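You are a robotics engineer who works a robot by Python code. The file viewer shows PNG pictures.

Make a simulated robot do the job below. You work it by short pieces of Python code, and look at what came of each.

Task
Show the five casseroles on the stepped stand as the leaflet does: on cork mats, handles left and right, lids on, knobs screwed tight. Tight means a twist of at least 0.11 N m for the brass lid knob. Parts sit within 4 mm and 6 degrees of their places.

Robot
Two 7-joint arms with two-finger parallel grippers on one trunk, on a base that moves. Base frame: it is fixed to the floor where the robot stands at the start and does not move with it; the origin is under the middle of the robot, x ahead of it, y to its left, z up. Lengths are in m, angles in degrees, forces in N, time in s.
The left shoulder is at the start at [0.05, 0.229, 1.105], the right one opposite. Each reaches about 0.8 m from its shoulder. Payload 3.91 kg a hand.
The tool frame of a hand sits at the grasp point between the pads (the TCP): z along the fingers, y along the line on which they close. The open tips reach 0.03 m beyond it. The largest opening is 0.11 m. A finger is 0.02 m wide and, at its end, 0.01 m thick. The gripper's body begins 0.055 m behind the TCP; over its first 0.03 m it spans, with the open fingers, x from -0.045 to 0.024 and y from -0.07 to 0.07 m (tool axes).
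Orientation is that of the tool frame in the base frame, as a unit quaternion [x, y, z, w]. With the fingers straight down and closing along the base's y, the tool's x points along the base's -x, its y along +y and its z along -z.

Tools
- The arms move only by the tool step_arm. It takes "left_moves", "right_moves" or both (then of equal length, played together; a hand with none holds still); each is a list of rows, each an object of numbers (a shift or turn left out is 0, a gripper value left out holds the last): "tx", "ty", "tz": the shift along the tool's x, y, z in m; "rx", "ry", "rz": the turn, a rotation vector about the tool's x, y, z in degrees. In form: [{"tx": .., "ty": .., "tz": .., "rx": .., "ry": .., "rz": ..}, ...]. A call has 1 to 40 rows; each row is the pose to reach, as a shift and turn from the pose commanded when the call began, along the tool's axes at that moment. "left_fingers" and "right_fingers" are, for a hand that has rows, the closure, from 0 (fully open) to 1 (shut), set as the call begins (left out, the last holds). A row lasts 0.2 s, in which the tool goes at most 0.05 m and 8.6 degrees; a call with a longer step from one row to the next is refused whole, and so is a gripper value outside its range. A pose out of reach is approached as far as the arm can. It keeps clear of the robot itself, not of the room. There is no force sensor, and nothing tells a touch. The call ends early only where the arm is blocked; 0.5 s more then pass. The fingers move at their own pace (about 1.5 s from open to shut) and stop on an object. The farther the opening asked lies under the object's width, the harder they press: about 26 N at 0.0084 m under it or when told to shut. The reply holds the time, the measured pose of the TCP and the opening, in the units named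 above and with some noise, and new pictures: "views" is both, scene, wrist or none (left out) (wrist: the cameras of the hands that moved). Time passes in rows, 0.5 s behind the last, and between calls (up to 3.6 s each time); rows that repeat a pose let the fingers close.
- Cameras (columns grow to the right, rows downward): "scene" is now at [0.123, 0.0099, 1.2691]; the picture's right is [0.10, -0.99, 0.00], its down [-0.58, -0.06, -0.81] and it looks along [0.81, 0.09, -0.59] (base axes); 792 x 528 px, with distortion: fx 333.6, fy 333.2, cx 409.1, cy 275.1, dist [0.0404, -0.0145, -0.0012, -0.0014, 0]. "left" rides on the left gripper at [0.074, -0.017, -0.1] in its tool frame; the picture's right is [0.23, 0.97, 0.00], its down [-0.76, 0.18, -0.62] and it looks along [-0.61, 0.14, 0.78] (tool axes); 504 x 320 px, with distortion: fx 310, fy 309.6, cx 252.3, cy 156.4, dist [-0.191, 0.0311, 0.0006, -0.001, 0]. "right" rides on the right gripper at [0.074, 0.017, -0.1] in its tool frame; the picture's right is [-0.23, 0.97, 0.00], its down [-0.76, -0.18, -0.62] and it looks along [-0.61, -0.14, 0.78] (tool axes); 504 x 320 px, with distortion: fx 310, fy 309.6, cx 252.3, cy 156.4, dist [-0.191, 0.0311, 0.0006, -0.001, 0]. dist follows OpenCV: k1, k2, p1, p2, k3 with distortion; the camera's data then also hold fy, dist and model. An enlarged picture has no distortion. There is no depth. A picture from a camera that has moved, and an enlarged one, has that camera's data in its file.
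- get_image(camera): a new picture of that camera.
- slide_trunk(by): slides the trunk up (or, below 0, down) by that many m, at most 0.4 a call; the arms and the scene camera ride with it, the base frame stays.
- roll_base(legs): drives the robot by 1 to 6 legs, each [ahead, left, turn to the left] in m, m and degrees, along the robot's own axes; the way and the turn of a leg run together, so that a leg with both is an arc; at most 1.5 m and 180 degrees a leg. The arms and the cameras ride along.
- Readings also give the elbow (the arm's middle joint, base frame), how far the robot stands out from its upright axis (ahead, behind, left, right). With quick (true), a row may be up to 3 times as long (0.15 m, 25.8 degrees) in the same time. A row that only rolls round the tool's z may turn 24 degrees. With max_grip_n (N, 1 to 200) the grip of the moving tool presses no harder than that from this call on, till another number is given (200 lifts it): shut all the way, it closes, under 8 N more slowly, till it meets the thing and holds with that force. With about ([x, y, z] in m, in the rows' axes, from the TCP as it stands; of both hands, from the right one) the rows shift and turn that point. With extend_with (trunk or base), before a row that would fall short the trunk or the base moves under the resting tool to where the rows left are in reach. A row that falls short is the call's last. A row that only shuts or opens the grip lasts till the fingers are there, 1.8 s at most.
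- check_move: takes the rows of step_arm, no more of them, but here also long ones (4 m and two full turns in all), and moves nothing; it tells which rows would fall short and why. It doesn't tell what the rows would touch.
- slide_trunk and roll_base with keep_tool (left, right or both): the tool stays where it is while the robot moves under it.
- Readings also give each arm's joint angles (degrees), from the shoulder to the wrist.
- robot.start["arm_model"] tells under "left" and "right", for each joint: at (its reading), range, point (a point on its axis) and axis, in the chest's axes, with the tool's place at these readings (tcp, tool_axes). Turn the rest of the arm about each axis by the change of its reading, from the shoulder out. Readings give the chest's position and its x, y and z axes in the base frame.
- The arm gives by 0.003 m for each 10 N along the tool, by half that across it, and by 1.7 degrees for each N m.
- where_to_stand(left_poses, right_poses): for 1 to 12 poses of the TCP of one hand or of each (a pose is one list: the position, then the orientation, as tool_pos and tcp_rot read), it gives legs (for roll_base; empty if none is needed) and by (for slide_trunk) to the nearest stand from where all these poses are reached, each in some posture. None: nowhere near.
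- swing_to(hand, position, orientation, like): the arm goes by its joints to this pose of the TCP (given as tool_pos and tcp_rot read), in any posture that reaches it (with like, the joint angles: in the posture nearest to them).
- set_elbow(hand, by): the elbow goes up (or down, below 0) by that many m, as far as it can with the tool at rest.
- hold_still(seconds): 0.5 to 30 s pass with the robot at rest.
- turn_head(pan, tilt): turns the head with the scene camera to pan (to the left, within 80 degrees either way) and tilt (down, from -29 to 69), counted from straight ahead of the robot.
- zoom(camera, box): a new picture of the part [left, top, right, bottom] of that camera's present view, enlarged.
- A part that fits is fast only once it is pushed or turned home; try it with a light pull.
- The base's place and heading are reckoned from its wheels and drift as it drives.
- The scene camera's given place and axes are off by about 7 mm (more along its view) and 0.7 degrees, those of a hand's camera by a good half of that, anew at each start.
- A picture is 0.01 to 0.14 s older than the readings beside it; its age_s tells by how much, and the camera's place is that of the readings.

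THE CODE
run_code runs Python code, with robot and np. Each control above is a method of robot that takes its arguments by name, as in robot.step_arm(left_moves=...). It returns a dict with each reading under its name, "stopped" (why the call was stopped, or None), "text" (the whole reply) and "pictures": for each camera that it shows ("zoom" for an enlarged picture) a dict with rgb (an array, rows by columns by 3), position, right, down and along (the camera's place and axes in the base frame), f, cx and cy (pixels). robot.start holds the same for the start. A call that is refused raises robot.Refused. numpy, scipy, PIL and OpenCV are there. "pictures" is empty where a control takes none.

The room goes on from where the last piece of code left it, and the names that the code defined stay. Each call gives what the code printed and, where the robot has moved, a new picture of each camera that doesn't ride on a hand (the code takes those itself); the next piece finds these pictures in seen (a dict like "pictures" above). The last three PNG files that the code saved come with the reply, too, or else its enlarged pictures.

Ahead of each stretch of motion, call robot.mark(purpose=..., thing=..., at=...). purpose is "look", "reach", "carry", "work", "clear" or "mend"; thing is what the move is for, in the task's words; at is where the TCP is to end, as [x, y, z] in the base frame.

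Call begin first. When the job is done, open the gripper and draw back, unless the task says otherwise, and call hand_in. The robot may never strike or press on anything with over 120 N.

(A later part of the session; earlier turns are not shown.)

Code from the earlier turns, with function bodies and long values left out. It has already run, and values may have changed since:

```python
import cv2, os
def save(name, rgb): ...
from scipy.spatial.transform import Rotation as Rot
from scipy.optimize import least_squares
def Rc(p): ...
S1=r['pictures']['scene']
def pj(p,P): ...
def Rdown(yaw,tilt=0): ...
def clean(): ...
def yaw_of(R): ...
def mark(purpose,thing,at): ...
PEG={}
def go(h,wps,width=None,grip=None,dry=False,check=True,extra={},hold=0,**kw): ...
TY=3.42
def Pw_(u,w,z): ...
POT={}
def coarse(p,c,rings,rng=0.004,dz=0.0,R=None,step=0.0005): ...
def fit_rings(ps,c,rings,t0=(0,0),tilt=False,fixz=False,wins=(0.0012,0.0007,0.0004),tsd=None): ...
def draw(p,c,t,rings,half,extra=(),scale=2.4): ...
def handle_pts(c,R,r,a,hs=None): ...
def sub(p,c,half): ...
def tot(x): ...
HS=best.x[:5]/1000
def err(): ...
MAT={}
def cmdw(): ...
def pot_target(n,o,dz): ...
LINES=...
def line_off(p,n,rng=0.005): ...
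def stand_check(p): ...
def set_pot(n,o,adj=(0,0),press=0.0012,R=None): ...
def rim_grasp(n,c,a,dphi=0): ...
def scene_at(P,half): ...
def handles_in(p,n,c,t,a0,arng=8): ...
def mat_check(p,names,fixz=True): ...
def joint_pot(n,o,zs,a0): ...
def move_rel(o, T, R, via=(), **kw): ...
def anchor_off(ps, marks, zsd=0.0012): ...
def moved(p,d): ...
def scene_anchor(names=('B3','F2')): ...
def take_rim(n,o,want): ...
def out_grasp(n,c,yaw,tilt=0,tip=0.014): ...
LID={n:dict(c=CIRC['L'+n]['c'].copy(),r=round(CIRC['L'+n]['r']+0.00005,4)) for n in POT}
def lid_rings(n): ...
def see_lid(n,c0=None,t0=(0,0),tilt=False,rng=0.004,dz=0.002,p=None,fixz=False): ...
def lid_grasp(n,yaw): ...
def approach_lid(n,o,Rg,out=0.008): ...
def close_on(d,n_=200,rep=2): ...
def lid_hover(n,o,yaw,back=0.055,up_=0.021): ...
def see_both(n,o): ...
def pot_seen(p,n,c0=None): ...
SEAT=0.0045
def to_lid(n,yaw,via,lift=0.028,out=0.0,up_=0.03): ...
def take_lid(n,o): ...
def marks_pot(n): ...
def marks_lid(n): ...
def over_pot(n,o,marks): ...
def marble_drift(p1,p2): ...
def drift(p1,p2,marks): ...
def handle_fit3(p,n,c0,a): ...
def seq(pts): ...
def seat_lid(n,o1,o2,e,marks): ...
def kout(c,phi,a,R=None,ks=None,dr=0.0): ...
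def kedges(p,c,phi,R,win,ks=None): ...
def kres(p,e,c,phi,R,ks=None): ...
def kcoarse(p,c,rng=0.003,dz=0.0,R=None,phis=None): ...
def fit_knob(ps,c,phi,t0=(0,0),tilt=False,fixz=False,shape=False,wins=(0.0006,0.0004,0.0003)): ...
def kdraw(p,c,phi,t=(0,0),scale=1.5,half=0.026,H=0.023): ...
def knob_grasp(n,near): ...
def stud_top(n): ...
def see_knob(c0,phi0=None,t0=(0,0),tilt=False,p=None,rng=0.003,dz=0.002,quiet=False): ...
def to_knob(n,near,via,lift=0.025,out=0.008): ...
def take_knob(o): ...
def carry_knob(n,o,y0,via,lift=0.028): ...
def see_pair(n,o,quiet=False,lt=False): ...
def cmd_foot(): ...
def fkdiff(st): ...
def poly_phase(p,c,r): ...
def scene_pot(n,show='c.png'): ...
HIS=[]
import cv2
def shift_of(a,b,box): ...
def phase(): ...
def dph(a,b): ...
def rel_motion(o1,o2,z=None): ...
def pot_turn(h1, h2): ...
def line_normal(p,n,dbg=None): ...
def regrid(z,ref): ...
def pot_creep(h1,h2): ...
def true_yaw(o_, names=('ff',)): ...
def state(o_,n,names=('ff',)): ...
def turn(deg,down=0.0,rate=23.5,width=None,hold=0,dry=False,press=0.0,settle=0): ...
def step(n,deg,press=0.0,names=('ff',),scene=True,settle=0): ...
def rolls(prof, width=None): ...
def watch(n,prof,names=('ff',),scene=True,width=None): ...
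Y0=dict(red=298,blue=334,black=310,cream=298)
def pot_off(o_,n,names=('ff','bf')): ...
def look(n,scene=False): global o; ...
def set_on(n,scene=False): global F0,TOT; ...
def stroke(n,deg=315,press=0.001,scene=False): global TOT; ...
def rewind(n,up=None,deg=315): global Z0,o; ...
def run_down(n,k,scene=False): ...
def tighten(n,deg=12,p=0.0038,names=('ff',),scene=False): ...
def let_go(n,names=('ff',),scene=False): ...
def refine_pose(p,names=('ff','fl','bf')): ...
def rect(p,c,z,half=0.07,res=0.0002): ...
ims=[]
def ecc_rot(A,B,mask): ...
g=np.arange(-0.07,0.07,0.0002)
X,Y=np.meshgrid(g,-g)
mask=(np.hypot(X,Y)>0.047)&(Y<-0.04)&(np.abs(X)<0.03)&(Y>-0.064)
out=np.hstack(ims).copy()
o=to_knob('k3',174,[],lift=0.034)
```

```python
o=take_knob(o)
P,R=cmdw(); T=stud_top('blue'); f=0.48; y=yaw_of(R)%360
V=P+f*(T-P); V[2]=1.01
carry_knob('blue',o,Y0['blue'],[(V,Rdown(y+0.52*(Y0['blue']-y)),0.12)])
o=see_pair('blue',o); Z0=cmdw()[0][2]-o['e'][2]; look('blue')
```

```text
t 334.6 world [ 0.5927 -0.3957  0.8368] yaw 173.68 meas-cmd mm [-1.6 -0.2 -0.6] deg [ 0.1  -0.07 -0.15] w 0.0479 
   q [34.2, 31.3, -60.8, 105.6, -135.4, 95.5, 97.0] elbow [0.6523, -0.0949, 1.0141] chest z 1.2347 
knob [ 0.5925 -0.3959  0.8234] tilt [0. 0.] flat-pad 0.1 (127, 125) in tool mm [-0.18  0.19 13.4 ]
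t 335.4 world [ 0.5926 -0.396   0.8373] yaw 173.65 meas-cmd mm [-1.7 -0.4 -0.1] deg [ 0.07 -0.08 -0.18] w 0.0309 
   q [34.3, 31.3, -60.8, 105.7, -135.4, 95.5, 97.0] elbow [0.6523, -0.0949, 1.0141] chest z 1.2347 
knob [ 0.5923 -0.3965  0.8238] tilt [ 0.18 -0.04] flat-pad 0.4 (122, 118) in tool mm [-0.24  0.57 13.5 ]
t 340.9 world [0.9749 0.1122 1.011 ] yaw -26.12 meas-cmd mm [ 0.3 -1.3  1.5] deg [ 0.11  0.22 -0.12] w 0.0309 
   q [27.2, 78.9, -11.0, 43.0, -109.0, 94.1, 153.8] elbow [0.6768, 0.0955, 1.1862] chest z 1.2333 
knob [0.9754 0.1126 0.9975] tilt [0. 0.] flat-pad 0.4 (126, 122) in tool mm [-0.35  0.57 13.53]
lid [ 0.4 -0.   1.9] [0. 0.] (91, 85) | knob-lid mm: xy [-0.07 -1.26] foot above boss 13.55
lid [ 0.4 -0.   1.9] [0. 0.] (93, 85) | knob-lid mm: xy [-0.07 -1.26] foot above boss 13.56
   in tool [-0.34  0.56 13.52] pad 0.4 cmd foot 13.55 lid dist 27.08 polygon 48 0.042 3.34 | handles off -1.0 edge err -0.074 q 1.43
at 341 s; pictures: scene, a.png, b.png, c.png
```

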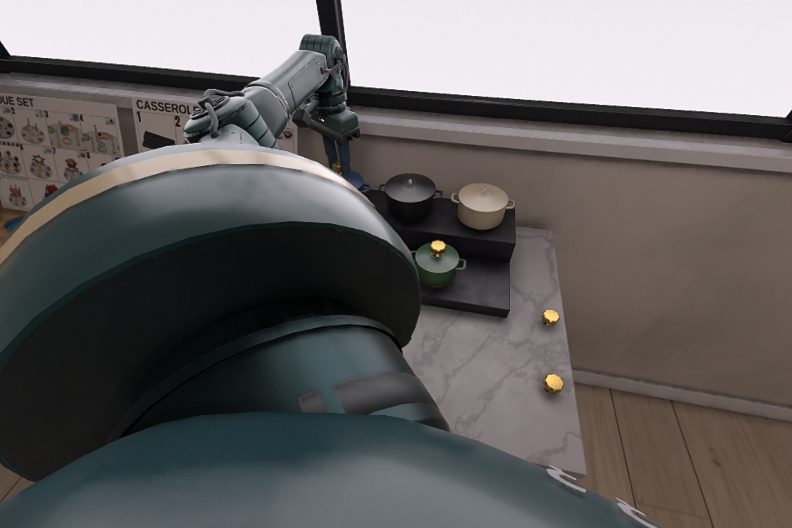

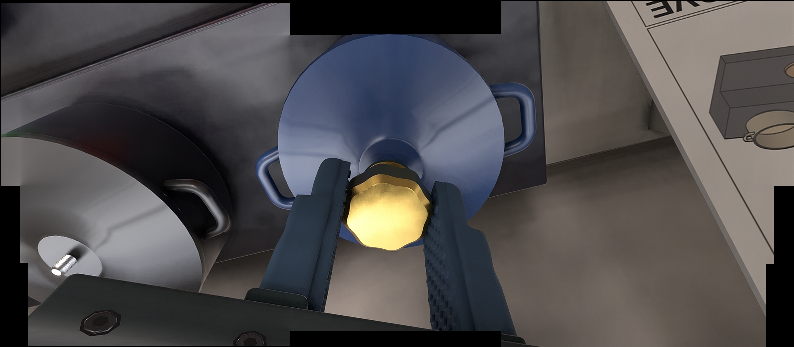

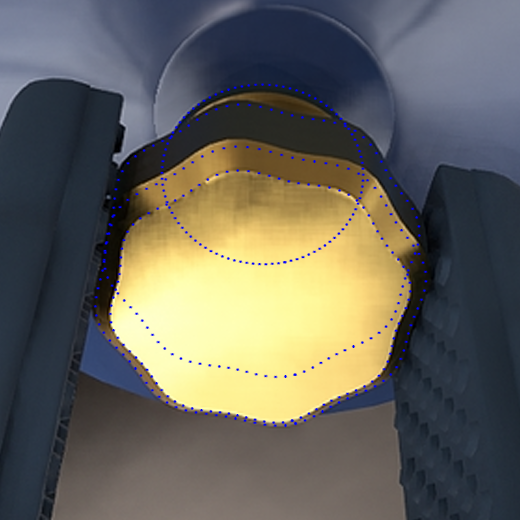

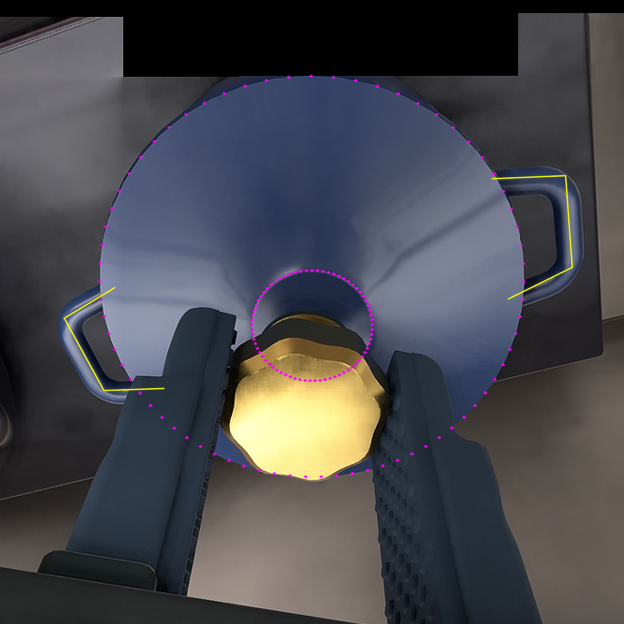

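```python
def set_on(n,scene=False):
    global TOT,F0
    assert np.abs(o['e'][:2]).max()<0.003
    P,R=cmdw(); A=P+np.r_[-o['e'][:2],0.0115-o['e'][2]]; B=P+np.r_[-o['e'][:2],0.0028-o['e'][2]]
    go('left',[(A,R,0.001),(B,R)],v=0.025,acc=0.08); look(n,scene); TOT=0; F0=o['e'][2]
    assert 0.0035<F0<0.0052 and np.abs(o['e'][:2]).max()<0.0006
set_on('blue'); stroke('blue',press=0.0)
```

```text
t 341.9 world [0.975  0.1132 1.0001] yaw -26.13 meas-cmd mm [ 0.3 -1.5  1.3] deg [ 0.09  0.14 -0.13] w 0.0309 
   q [26.5, 78.3, -11.1, 42.2, -108.7, 92.8, 153.3] elbow [0.6765, 0.0952, 1.1828] chest z 1.2334 
lid [ 0.4 -0.2  0.4] [0. 0.] (98, 97) | knob-lid mm: xy [-0.02 -0.03] foot above boss 4.23
   in tool [-0.31  0.55 13.47] pad 0.4 cmd foot 2.79 lid dist 17.70 polygon 48 0.043 3.28 | handles off -0.8 edge err -0.009 q 1.36
t 345.3 world [0.9746 0.1134 0.9989] yaw 19.06 meas-cmd mm [-0.1 -1.3  1. ] deg [-0.07 -0.08  0.06] w 0.0309 
   q [31.8, 82.1, -26.7, 42.8, -98.5, 88.6, -160.4] elbow [0.6757, 0.1001, 1.1971] chest z 1.2333 
lid [-0.2  0.2  0.1] [0. 0.] (98, 96) | knob-lid mm: xy [-0.07  0.04] foot above boss 3.34
   in tool [-0.32  0.55 13.46] pad 0.5 cmd foot 1.92 lid dist 16.79 polygon 48 0.042 2.45 | handles off -0.4 edge err None q 1.39
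== total 315 down 0.89 of 0.88 mm
at 345 s; pictures: scene, a.png, b.png, c.png
```

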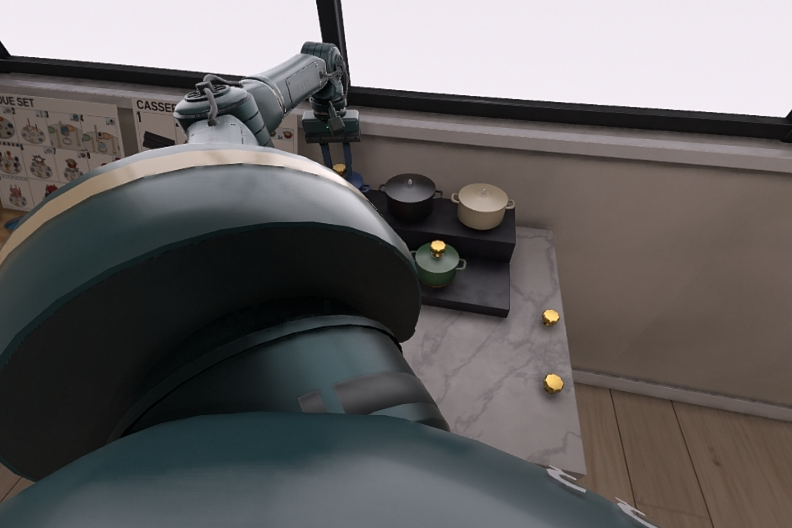

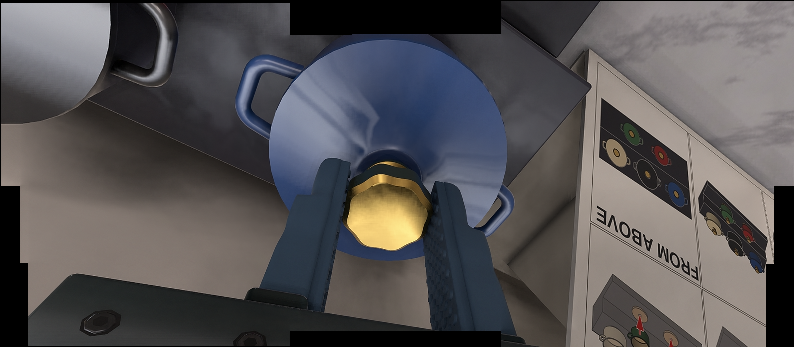

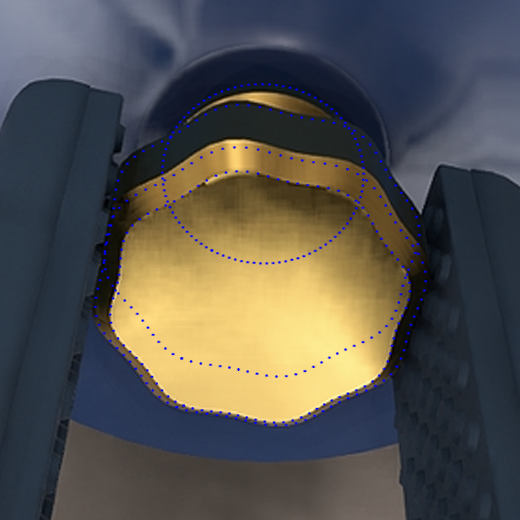

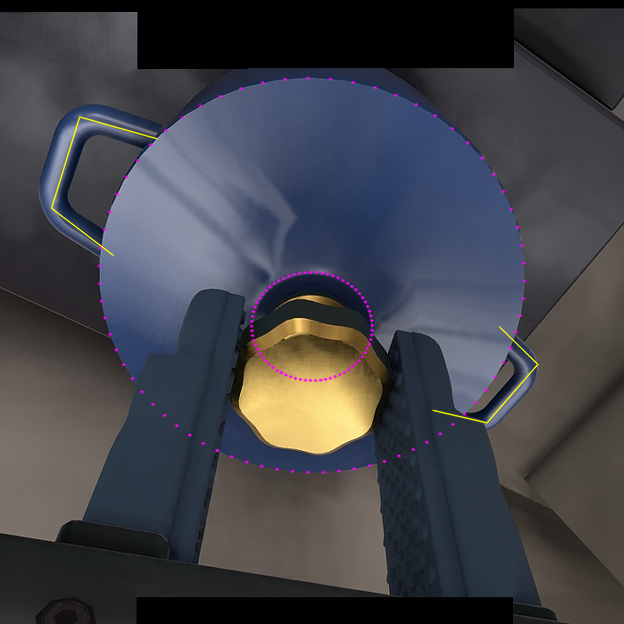

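```python
run_down('blue',3)
```

```text
t 349.4 world [0.9755 0.1132 0.9991] yaw -25.81 meas-cmd mm [ 0.8 -1.5  0.2] deg [ 0.07 -0.2   0.19] w 0.0441 
   q [26.3, 79.0, -13.0, 42.4, -106.8, 91.6, 154.0] elbow [0.6754, 0.097, 1.1854] chest z 1.2337 
lid [ 0.1 -0.5  0.5] [0. 0.] (98, 96) | knob-lid mm: xy [-0.09  0.  ] foot above boss 3.42
   open: in tool [ 0.48 -0.12 13.16] pad 0.4
t 350.1 world [0.9756 0.1128 0.9994] yaw -25.93 meas-cmd mm [ 0.9 -1.9  0.5] deg [ 0.17 -0.22  0.07] w 0.0309 
   q [26.2, 79.0, -13.0, 42.5, -106.8, 91.6, 153.9] elbow [0.6754, 0.097, 1.1854] chest z 1.2338 
t 353.6 world [0.9748 0.113  0.9976] yaw 19.12 meas-cmd mm [ 0.1 -1.6  0.6] deg [ 0.18 -0.02  0.12] w 0.0309 
   q [31.8, 81.5, -25.9, 42.3, -99.5, 88.7, -160.6] elbow [0.6748, 0.1, 1.1972] chest z 1.2332 
lid [-0.8 -0.3  0.1] [0. 0.] (99, 99) | knob-lid mm: xy [-0.04  0.  ] foot above boss 2.44
   in tool [ 0.37  0.57 13.08] pad 0.1 cmd foot 1.54 lid dist 15.52 polygon 48 0.039 2.15 | handles off -0.4 edge err None q 1.36
== total 630 down 1.79 of 1.75 mm
t 357.8 world [0.9736 0.1126 0.9972] yaw -25.86 meas-cmd mm [-1.1 -2.1 -0.9] deg [-0.05 -0.21  0.14] w 0.0439 
   q [25.1, 78.6, -11.4, 42.4, -107.3, 91.6, 153.8] elbow [0.673, 0.0981, 1.1868] chest z 1.2354 
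lid [-1.1 -1.1 -0.4] [0. 0.] (101, 98) | knob-lid mm: xy [-0.05 -0.14] foot above boss 2.49
   open: in tool [-0.24  0.19 13.1 ] pad -0.1
t 358.5 world [0.9736 0.1123 0.9971] yaw -25.86 meas-cmd mm [-1.  -2.4 -1. ] deg [ 0.01 -0.18  0.15] w 0.0309 
   q [25.2, 78.6, -11.5, 42.4, -107.4, 91.6, 153.8] elbow [0.673, 0.0981, 1.1868] chest z 1.2354 
t 361.9 world [0.9741 0.1136 0.9968] yaw 18.96 meas-cmd mm [-0.6 -1.1  0.6] deg [ 0.1  -0.13 -0.04] w 0.0309 
   q [30.8, 81.4, -25.1, 42.3, -99.4, 88.4, -160.7] elbow [0.6735, 0.0993, 1.198] chest z 1.2357 
lid [-1.1  0.3  0.2] [0. 0.] (98, 97) | knob-lid mm: xy [-0.14 -0.01] foot above boss 1.56
   in tool [ 0.12  0.55 13.01] pad -0.1 cmd foot 0.62 lid dist 14.57 polygon 48 0.038 0.26 | handles off -2.0 edge err None q 1.39
== total 945 down 2.67 of 2.62 mm
t 366.0 world [0.975  0.1139 0.9971] yaw -25.76 meas-cmd mm [ 0.4 -0.8 -0.3] deg [ 0.19 -0.09  0.24] w 0.0439 
   q [24.7, 77.7, -9.0, 42.2, -109.7, 92.3, 153.4] elbow [0.6749, 0.0947, 1.1819] chest z 1.2354 
lid [-0.   0.1  0.2] [0. 0.] (100, 100) | knob-lid mm: xy [-0.06 -0.05] foot above boss 1.65
   open: in tool [ 0.04 -0.07 13.17] pad -0.4
t 366.7 world [0.9747 0.1132 0.9977] yaw -25.90 meas-cmd mm [-0.  -1.5  0.4] deg [ 0.19 -0.07  0.1 ] w 0.0309 
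   q [24.7, 77.8, -9.1, 42.5, -109.6, 92.3, 153.6] elbow [0.6749, 0.0947, 1.1819] chest z 1.2353 
t 370.1 world [0.9747 0.1131 0.997 ] yaw 19.02 meas-cmd mm [-0.  -1.6  1.5] deg [ 0.22 -0.09  0.02] w 0.0309 
   q [30.9, 81.3, -24.6, 42.4, -100.1, 88.8, -160.6] elbow [0.6749, 0.0989, 1.1931] chest z 1.2324 
lid [-0.8 -0.3  0.9] [0. 0.] (98, 97) | knob-lid mm: xy [-0.11  0.04] foot above boss 0.68
   in tool [ 0.33  0.57 13.32] pad -0.3 cmd foot -0.23 lid dist 14.00 polygon 48 0.042 7.12 | handles off -1.4 edge err None q 1.35
== total 1260 down 3.55 of 3.50 mm
at 370 s; pictures: scene, a.png, b.png, c.png
```

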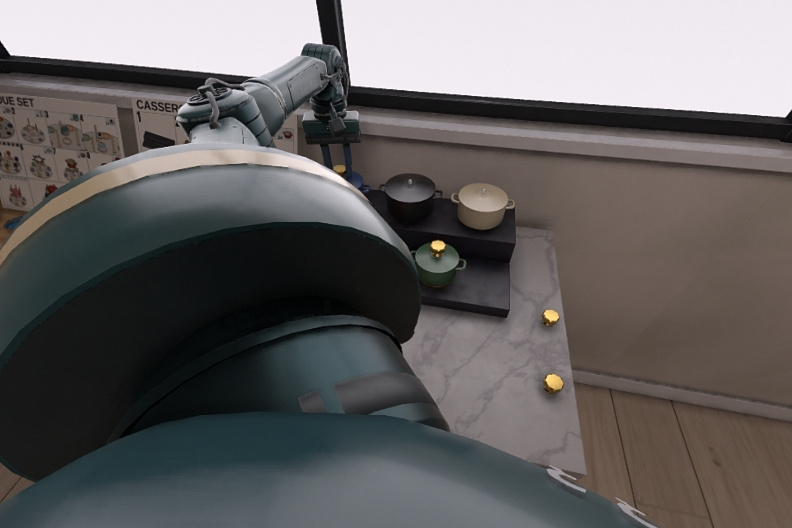

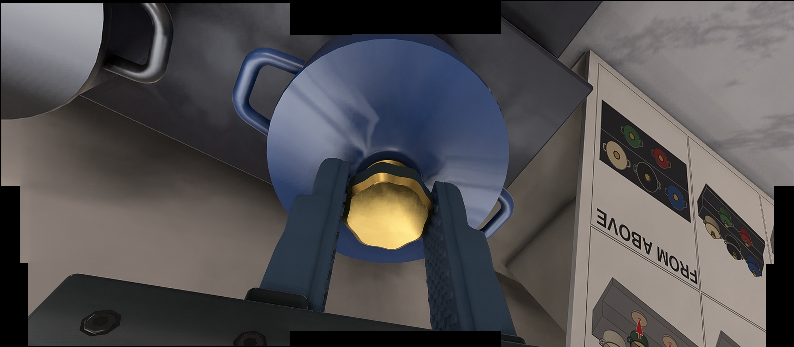

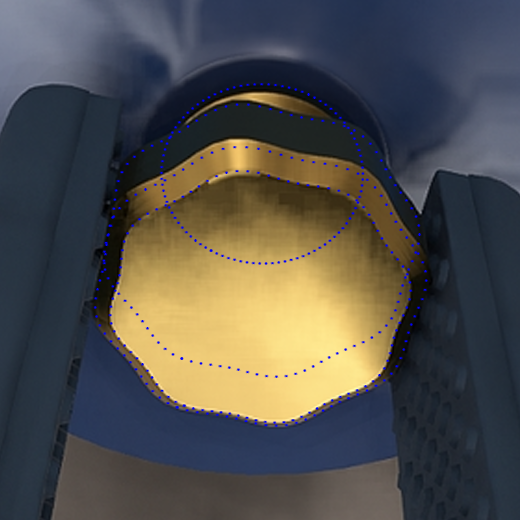

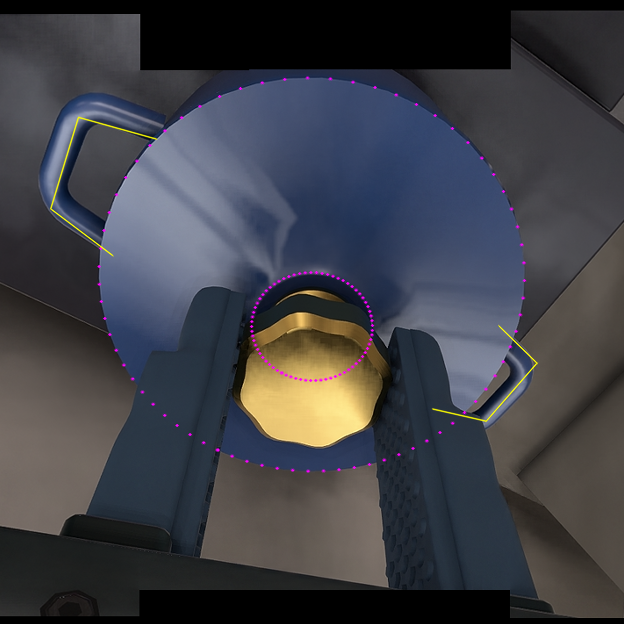

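```python
rewind('blue',deg=270)
stroke('blue',205)
for k in('bf','bb','bl'): print(k,true_yaw(o,(k,)))
```

```text
t 374.0 world [0.9752 0.1133 0.9967] yaw -70.70 meas-cmd mm [ 0.5 -1.3  0.4] deg [-0.02 -0.01  0.3 ] w 0.044 
   q [26.2, 78.4, -12.2, 41.8, -107.7, 91.7, 108.5] elbow [0.675, 0.0966, 1.1847] chest z 1.2336 
lid [ 0.8 -0.7  1. ] [0. 0.] (101, 100) | knob-lid mm: xy [-0.06  0.05] foot above boss 0.77
   open: in tool [-0.37  0.56 12.9 ] pad -0.5
t 374.5 world [0.9751 0.1133 0.9967] yaw -70.67 meas-cmd mm [ 0.5 -1.4  0.4] deg [-0.    0.01  0.33] w 0.031 
   q [26.2, 78.4, -12.2, 41.8, -107.7, 91.7, 108.5] elbow [0.675, 0.0966, 1.1847] chest z 1.2336 
t 377.0 world [0.9735 0.1155 0.995 ] yaw 83.87 meas-cmd mm [-1.2  0.8  0.3] deg [ 0.08  0.05 -0.13] w 0.0311 
   q [30.0, 81.0, -23.5, 42.2, -100.3, 88.9, -96.0] elbow [0.6753, 0.0992, 1.1935] chest z 1.2336 
lid [-2.1  2.5 -0.1] [0. 0.] (98, 90) | knob-lid mm: xy [-0.   -0.01] foot above boss 0.16
   in tool [-0.78  0.56 12.9 ] pad -0.7 cmd foot -0.79 lid dist 13.07 polygon 48 0.034 6.41 | handles off -9.0 edge err -0.426 q 1.46
== total 1465 down 4.06 of 4.07 mm
bf (169.611, 0.843, (42, 0.71))
bb (170.942, -0.488, (140, 0.1))
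bl (-97.917, -91.629, (8, 1.09))
at 377 s; pictures: scene, a.png, b.png, c.png
```

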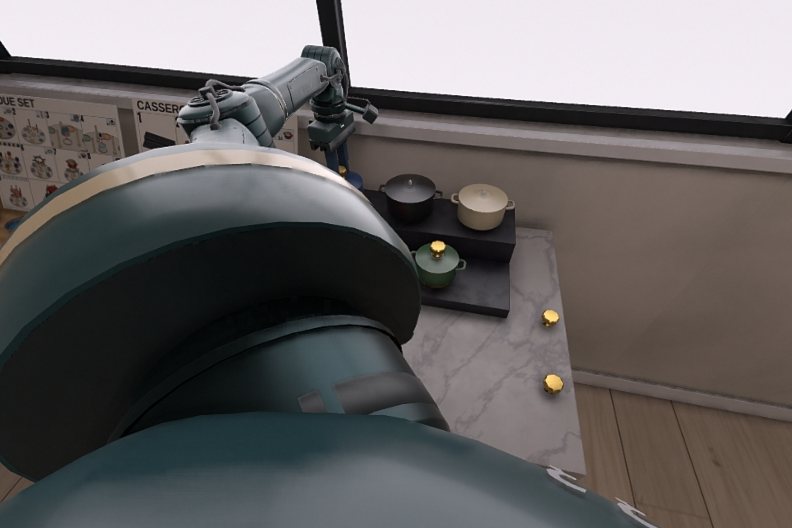

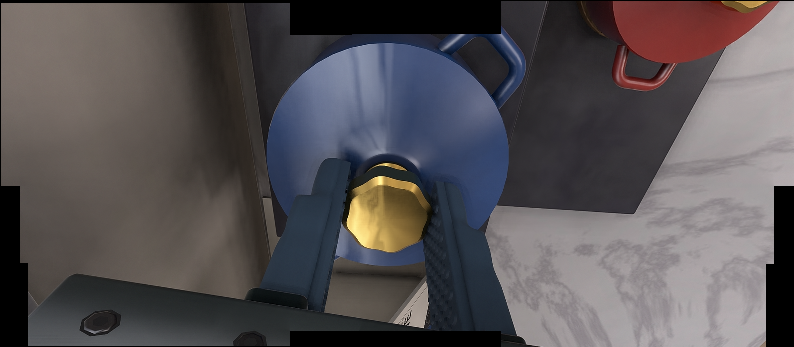

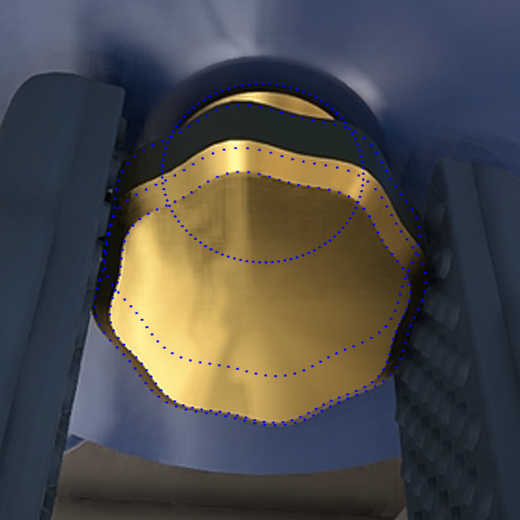

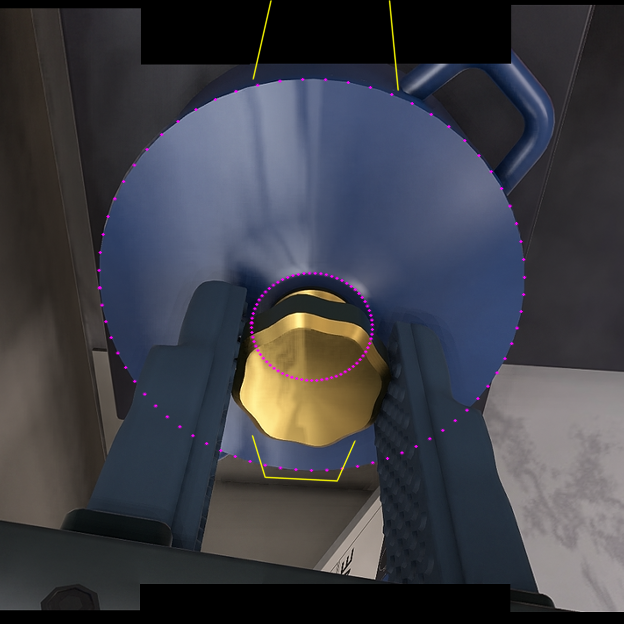

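```python
def pot_state(o_,n,a0,names=('bb','ff','fl','bf','bl'),arng=25):
    q=refine_pose(o_['p'],names); rg=[(LID[n]['r'],0)]; c,t,k=fit_rings([q],coarse(q,LID[n]['c'],rg,0.005,0.003),rg)
    a=handles_in(q,n,c-[0,0,SEAT],(0,0),TY+a0,arng); pg=PEG[n] if n in PEG else None
    print(n,'lid - map',((c-LID[n]['c'])*1000).round(2),'phase %.2f'%poly_phase(q,c,LID[n]['r'])[2],'handles off %.1f (%.2f)'%(a[0]-TY,a[1]/a[2]))
    return q,c,a[0]
print(PEG); print({n:MAT[n] for n in MAT})
q,c,a=pot_state(o,'blue',-30,('bb','ff','fl'))
clean(); save('a.png',o['p']['rgb']); save('b.png',draw(q,c,(0,0),[(LID['blue']['r'],0)],0.085,handle_pts(c-[0,0,SEAT],np.eye(3),POT['blue']['r'],a)))
z=scene_at(POT['blue']['c']+[0,-0.03,0],0.06); save('c.png',z['rgb'])
```

```text
{'B1': array([0.9751, 0.1138, 0.8896]), 'B2': array([ 0.985 , -0.0511,  0.8895]), 'B3': array([ 0.9949, -0.216 ,  0.8894]), 'F1': array([0.84  , 0.0257, 0.8296]), 'F2': array([ 0.85  , -0.1442,  0.8297])}
{'B1': array([0.9751, 0.1138, 0.897 ]), 'F1': array([0.84  , 0.0257, 0.837 ]), 'F2': array([ 0.85  , -0.1442,  0.837 ]), 'B2': array([ 0.985 , -0.0511,  0.897 ]), 'B3': array([ 0.9949, -0.216 ,  0.897 ])}
   lines {'bb': (140, 0.1), 'ff': (119, 0.03), 'fl': (87, 0.03)} corr [-0.14  0.03  0.47  2.48 -2.39  1.77]
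blue lid - map [-0.37 -0.31  1.4 ] phase 6.88 handles off -8.4 (1.44)
at 377 s; pictures: a.png, b.png, c.png
```

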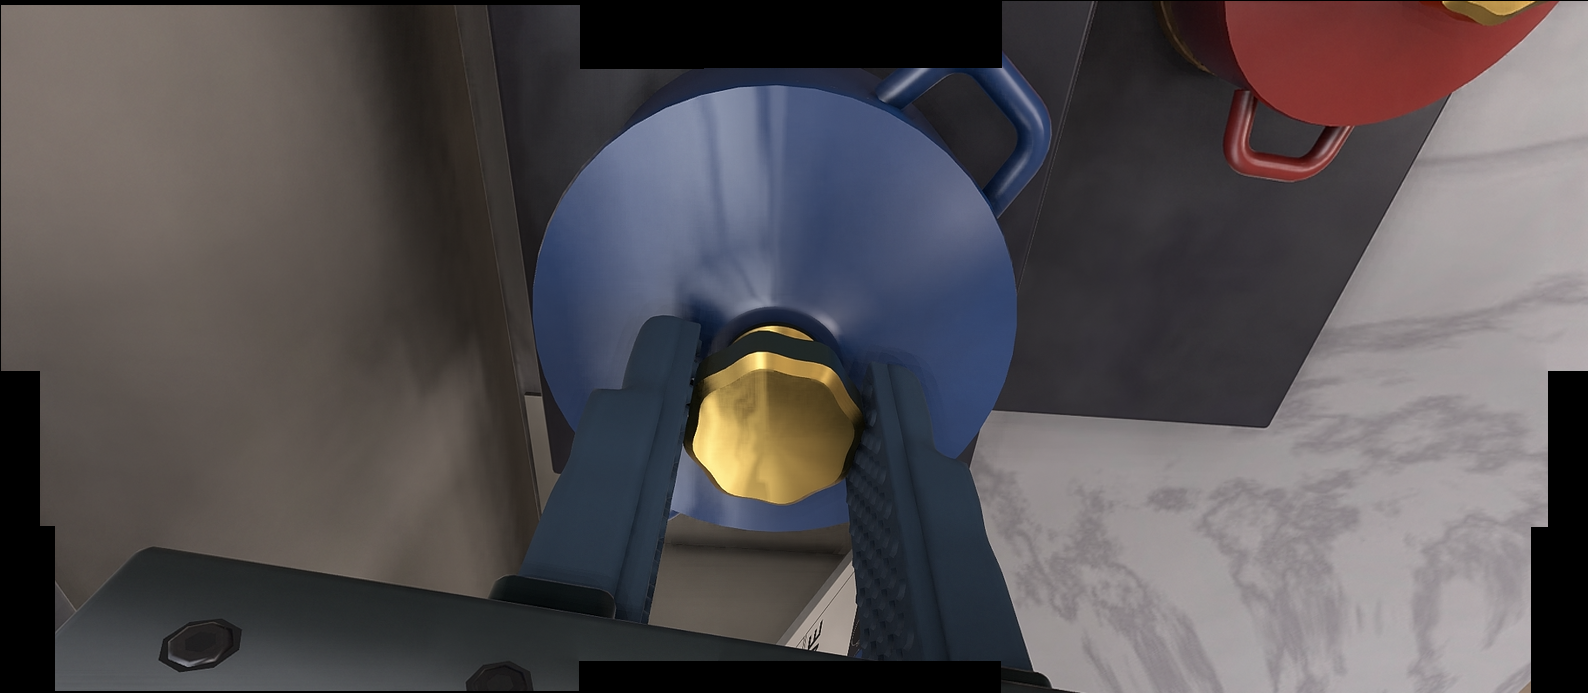

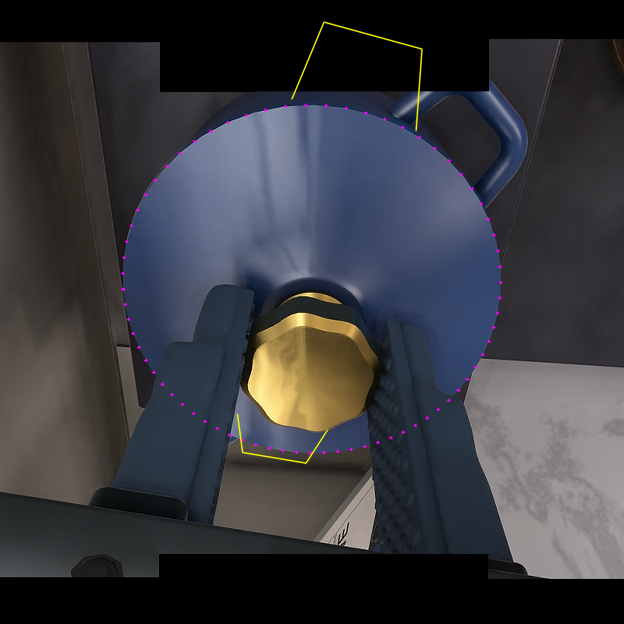

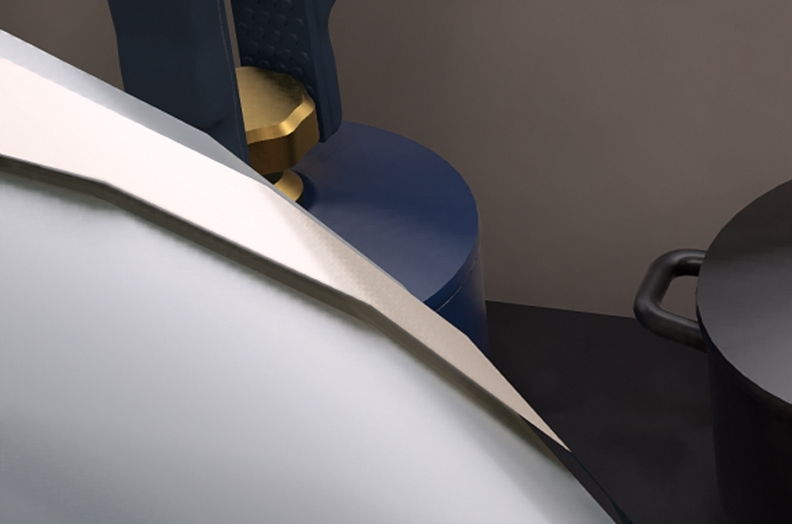

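```python
q,c,a=pot_state(o,'blue',-42,('bb','ff','fl'),14)
clean(); save('b.png',draw(q,c,(0,0),[(LID['blue']['r'],0)],0.085,handle_pts(c-[0,0,SEAT],np.eye(3),POT['blue']['r'],a)))
for h in HIS[-7:]: print(h['t'],h['n'],h['ph'],round(yaw_of(h['o']['R']),2),round(h['o']['rel'],2),round(h['o']['e'][2]*1000,2))
```

```text
lines {'bb': (140, 0.1), 'ff': (119, 0.03), 'fl': (87, 0.03)} corr [-0.14  0.03  0.47  2.48 -2.39  1.77]
blue lid - map [-0.37 -0.31  1.4 ] phase 6.88 handles off -37.8 (1.41)
340.9 blue 3.34 -26.12 0.39 13.56
341.9 blue 3.28 -26.13 0.36 4.23
345.3 blue 2.45 19.06 0.49 3.34
353.6 blue 2.15 19.12 0.11 2.44
361.9 blue 0.26 18.96 -0.14 1.56
370.1 blue 7.12 19.02 -0.31 0.68
377.0 blue 6.41 83.87 -0.72 0.16
at 377 s; pictures: b.png
```

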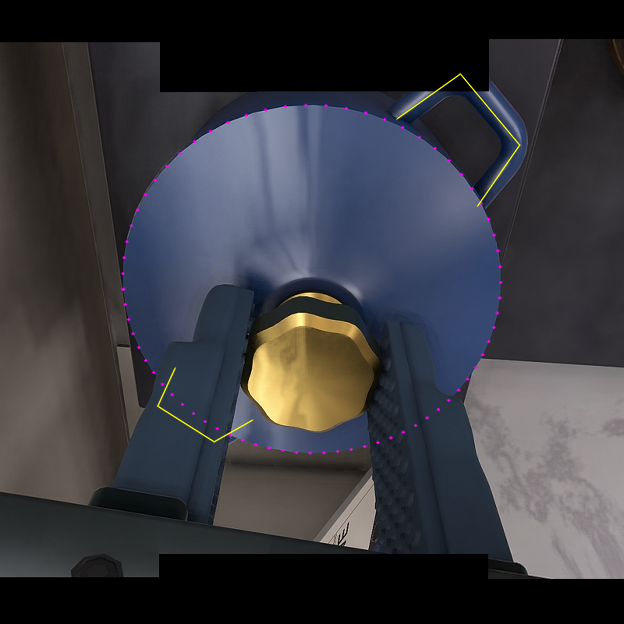

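```python
def full_state(o_,n,a0,names,arng=14):
    q,c,a=pot_state(o_,n,a0,names,arng)
    Q=Rc(q)@np.linalg.inv(Rc(o_['p'])); y=yaw_of(Q@o_['R'])
    return dict(y=y,ph=poly_phase(q,c,LID[n]['r'])[2],a=a-TY,rel=o_['rel'],c=c,q7=o_.get('q7'))
def watch2(n,prof,names,a0,width=None,arng=14):
    global S1
    s0=S1; rolls(prof,width); look(n); S1=s1=full_state(o,n,a0,names,arng); dy=(s1['y']-s0['y']+180)%360-180
    print('>> cmd %.1f hand %.2f lid %.2f (mod 7.5) pot %.1f pad twist %.2f'%(-prof[-1][0],dy,dph(s1['ph'],s0['ph']),s1['a']-s0['a'],s1['rel']-s0['rel']),'true-cmd yaw %.2f'%((s1['y']-yaw_of(cmdw()[1])+180)%360-180))
    return dy
NB=('bb','ff','fl')
S1=full_state(o,'blue',-42,NB); print(S1,yaw_of(cmdw()[1]))
mark('work','brass lid knob',cmdw()[0])
p=0.0055
watch2('blue',[(0,p)]+[(15*a,p) for a in(0.33,0.7,0.93,1,1)],NB,-46)
```

```text
lines {'bb': (140, 0.1), 'ff': (119, 0.03), 'fl': (87, 0.03)} corr [-0.14  0.03  0.47  2.48 -2.39  1.77]
blue lid - map [-0.37 -0.31  1.4 ] phase 6.88 handles off -37.8 (1.41)
{'y': np.float64(84.34406577205071), 'ph': np.float64(6.88), 'a': np.float64(-37.80000000000007), 'rel': np.float64(-0.7248105761840833), 'c': array([0.9747, 0.1135, 0.9499]), 'q7': None} 83.99999999999997
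t 378.4 world [0.9741 0.1151 0.9955] yaw 69.48 meas-cmd mm [-0.6  0.4  6.3] deg [ 0.   -0.03  0.48] w 0.0311 
   q [30.7, 80.9, -24.2, 41.6, -100.2, 88.7, -110.8] elbow [0.6744, 0.0994, 1.1936] chest z 1.2343 
lid [-1.3  2.1  0.4] [0. 0.] (98, 91) | knob-lid mm: xy [-0.01  0.05] foot above boss 0.16
   in tool [-0.8   0.56 12.91] pad -0.6 cmd foot -6.29 lid dist 13.07 polygon 48 0.036 5.56 | handles off -12.0 edge err 0.011 q 1.41
   lines {'bb': (97, 0.03), 'ff': (93, 0.03), 'fl': (109, 0.04)} corr [-0.1   0.01  0.06  0.88 -2.56  1.32]
blue lid - map [-0.47 -0.66  1.54] phase 5.61 handles off -38.8 (1.60)
>> cmd -15.0 hand -14.81 lid -1.27 (mod 7.5) pot -1.0 pad twist 0.14 true-cmd yaw 0.53
at 378 s; pictures: scene, a.png, b.png, c.png
```

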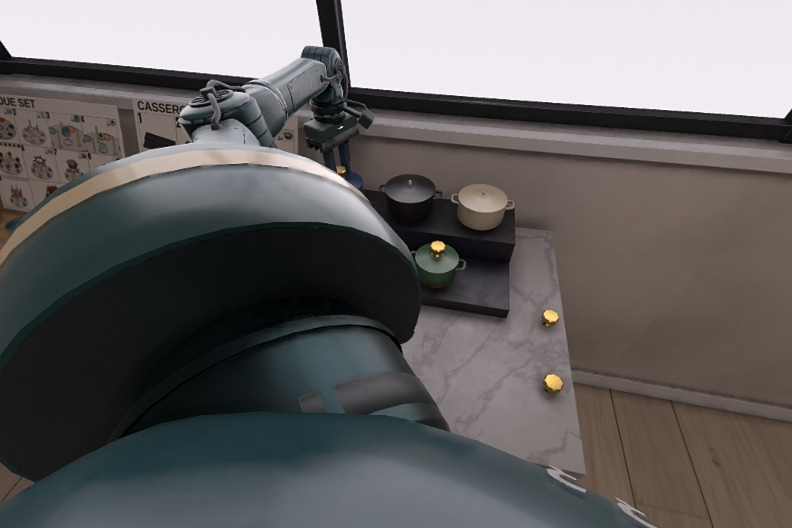

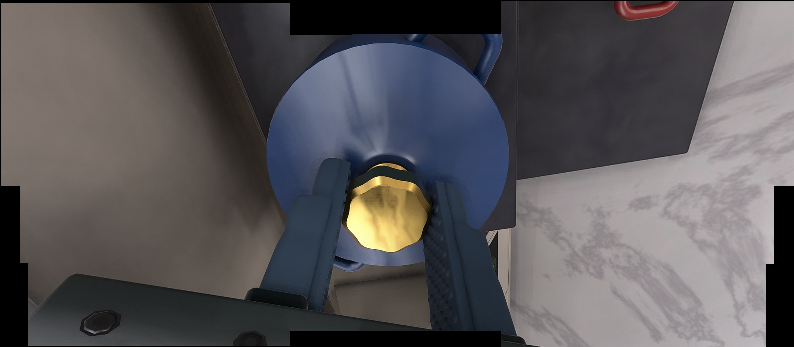

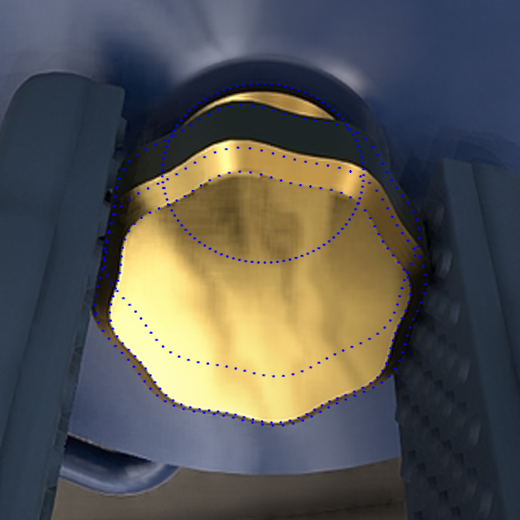

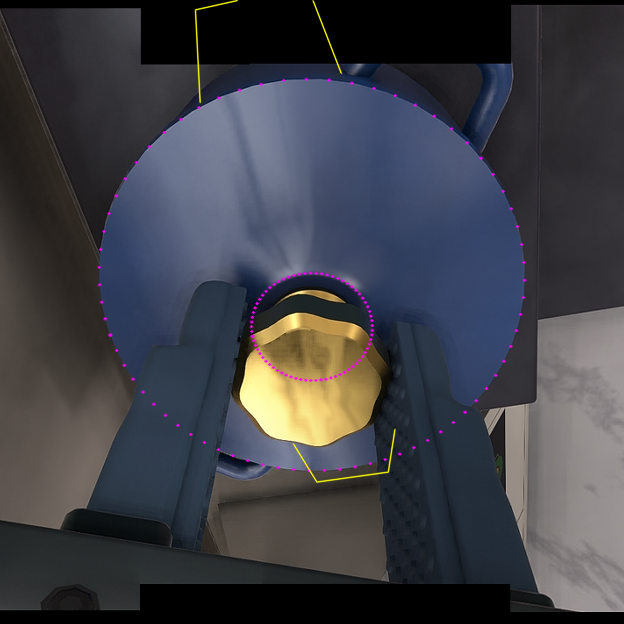

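```python
mark('mend','blue casserole',cmdw()[0]+[0,0,0.0055])
watch2('blue',[(0,-0.0055)]*2,NB,-40,arng=8)
watch2('blue',[(-2.5,0),(-5.5,0),(-6,0),(-6,0)],NB,-37,arng=8)
```

```text
t 378.9 world [0.9744 0.116  0.9958] yaw 69.16 meas-cmd mm [-0.3  1.3  1.1] deg [ 0.01 -0.05  0.16] w 0.0311 
   q [29.7, 81.5, -24.1, 42.5, -99.3, 88.5, -110.5] elbow [0.6747, 0.099, 1.1988] chest z 1.2353 
lid [-0.9  3.1  0.7] [0. 0.] (100, 93) | knob-lid mm: xy [-0.03  0.05] foot above boss 0.16
   in tool [-0.79  0.55 12.92] pad -0.6 cmd foot -0.79 lid dist 13.08 polygon 48 0.035 5.28 | handles off -12.0 edge err -0.017 q 1.42
   lines {'bb': (97, 0.03), 'ff': (91, 0.02), 'fl': (110, 0.03)} corr [-0.07  0.07  0.06  0.72 -3.56  1.02]
blue lid - map [-0.43 -0.66  1.56] phase 5.32 handles off -39.0 (1.34)
>> cmd 0.0 hand -0.31 lid -0.29 (mod 7.5) pot -0.2 pad twist -0.02 true-cmd yaw 0.23
t 379.8 world [0.975  0.1153 0.9947] yaw 74.80 meas-cmd mm [ 0.2  0.6 -0.1] deg [-0.    0.06 -0.2 ] w 0.0311 
   q [30.4, 81.1, -24.1, 42.1, -100.0, 88.7, -105.0] elbow [0.676, 0.1001, 1.1944] chest z 1.2355 
lid [-0.5  2.3 -0.4] [0. 0.] (98, 91) | knob-lid mm: xy [0.04 0.07] foot above boss 0.13
   in tool [-0.81  0.56 12.94] pad -0.6 cmd foot -0.79 lid dist 13.07 polygon 48 0.036 3.28 | handles off -12.0 edge err 0.115 q 1.24
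   lines {'bb': (127, 0.06), 'ff': (114, 0.04), 'fl': (102, 0.04)} corr [-0.12  0.09 -0.03 -2.07 -0.46 -1.46]
blue lid - map [-2.8   1.56 -2.1 ] phase 3.22 handles off -41.0 (1.31)
>> cmd 6.0 hand 5.54 lid -2.10 (mod 7.5) pot -2.0 pad twist 0.00 true-cmd yaw -0.23
at 380 s; pictures: scene, a.png, b.png, c.png
```

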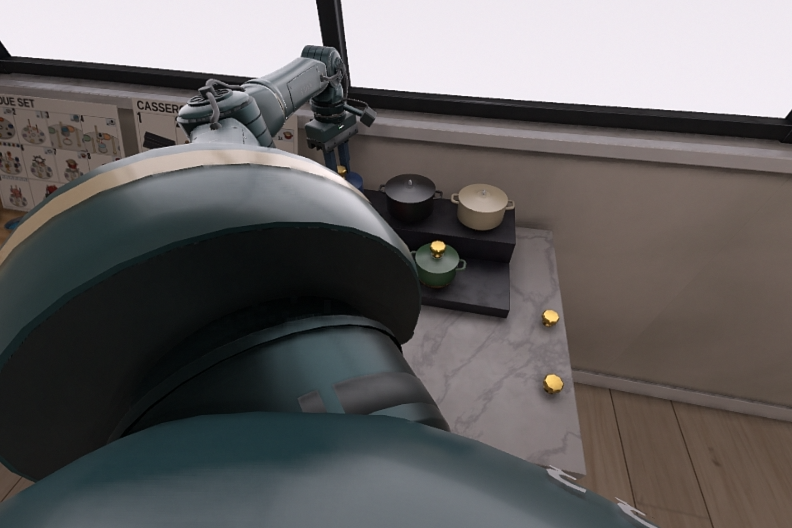

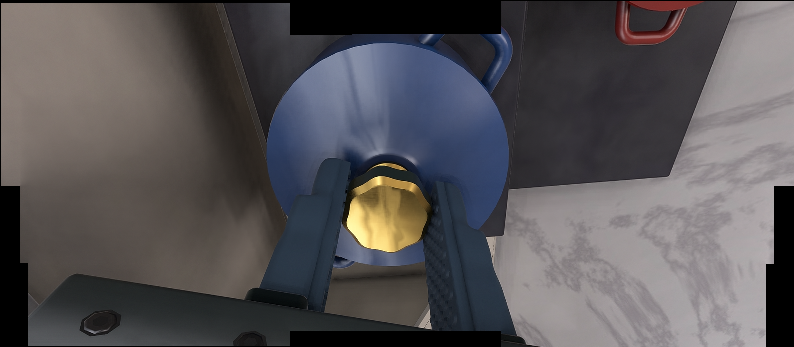

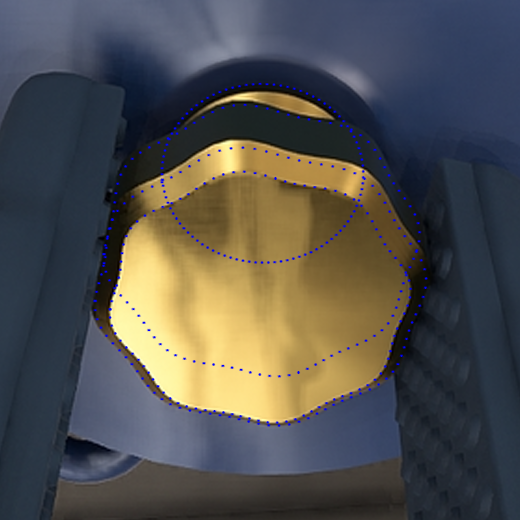

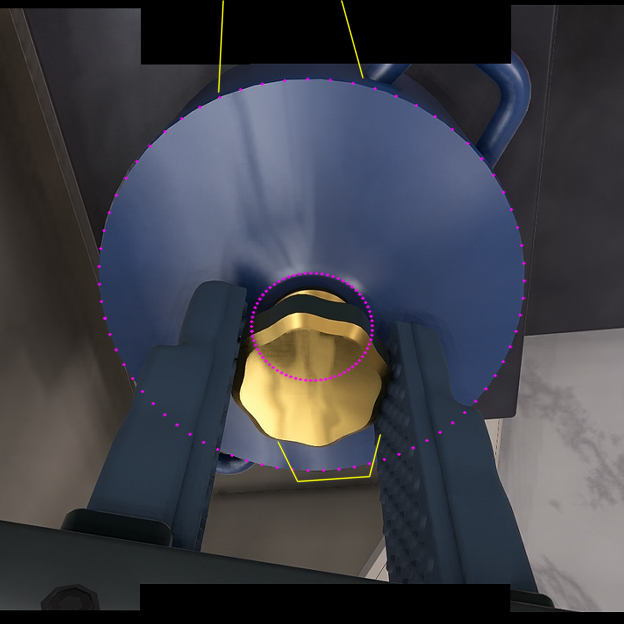

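```python
print(POT['blue'],LID['blue']['r'])
rolls([(0,-0.001)]*5,width=0.11)
o=see_knob(o['c'],o['phi'],rng=0.003,quiet=True); look('blue')
q,c,a=pot_state(o,'blue',-39,NB,6)
P,R=o['P'],o['R']; print('lid in tool mm',(R.T@(o['lid']-P)*1000).round(2))
clean(); save('a.png',o['p']['rgb']); save('b.png',draw(q,c,(0,0),[(LID['blue']['r'],0)],0.085,handle_pts(c-[0,0,SEAT],np.eye(3),POT['blue']['r'],a)))
```

```text
{'c': array([0.9751, 0.1138, 0.944 ]), 'r': 0.05, 'a': 3.42, 'H': 0.047, 'peg': 'B1'} 0.0505
t 381.1 world [0.9752 0.1149 0.9951] yaw 74.74 meas-cmd mm [ 0.5  0.2 -0.7] deg [ 0.06  0.11 -0.26] w 0.1101 
   q [30.5, 81.1, -24.2, 42.2, -100.1, 88.9, -105.0] elbow [0.676, 0.1001, 1.1944] chest z 1.2355 
lid [-0.5  2.4 -0.5] [0. 0.] (120, 110) | knob-lid mm: xy [0.05 0.08] foot above boss 0.13
   in tool [-1.19  0.85 13.38] pad -0.5 cmd foot 0.21 lid dist 13.51 polygon 48 0.035 3.34 | handles off -12.0 edge err -0.064 q 1.28
   lines {'bb': (143, 0.07), 'ff': (114, 0.03), 'fl': (102, 0.04)} corr [-0.09  0.08  0.08 -2.13 -0.6  -1.5 ]
blue lid - map [-2.97  1.55 -2.15] phase 3.39 handles off -40.8 (1.21)
lid in tool mm [-1.08  0.8  47.01]
at 381 s; pictures: scene, a.png, b.png
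```

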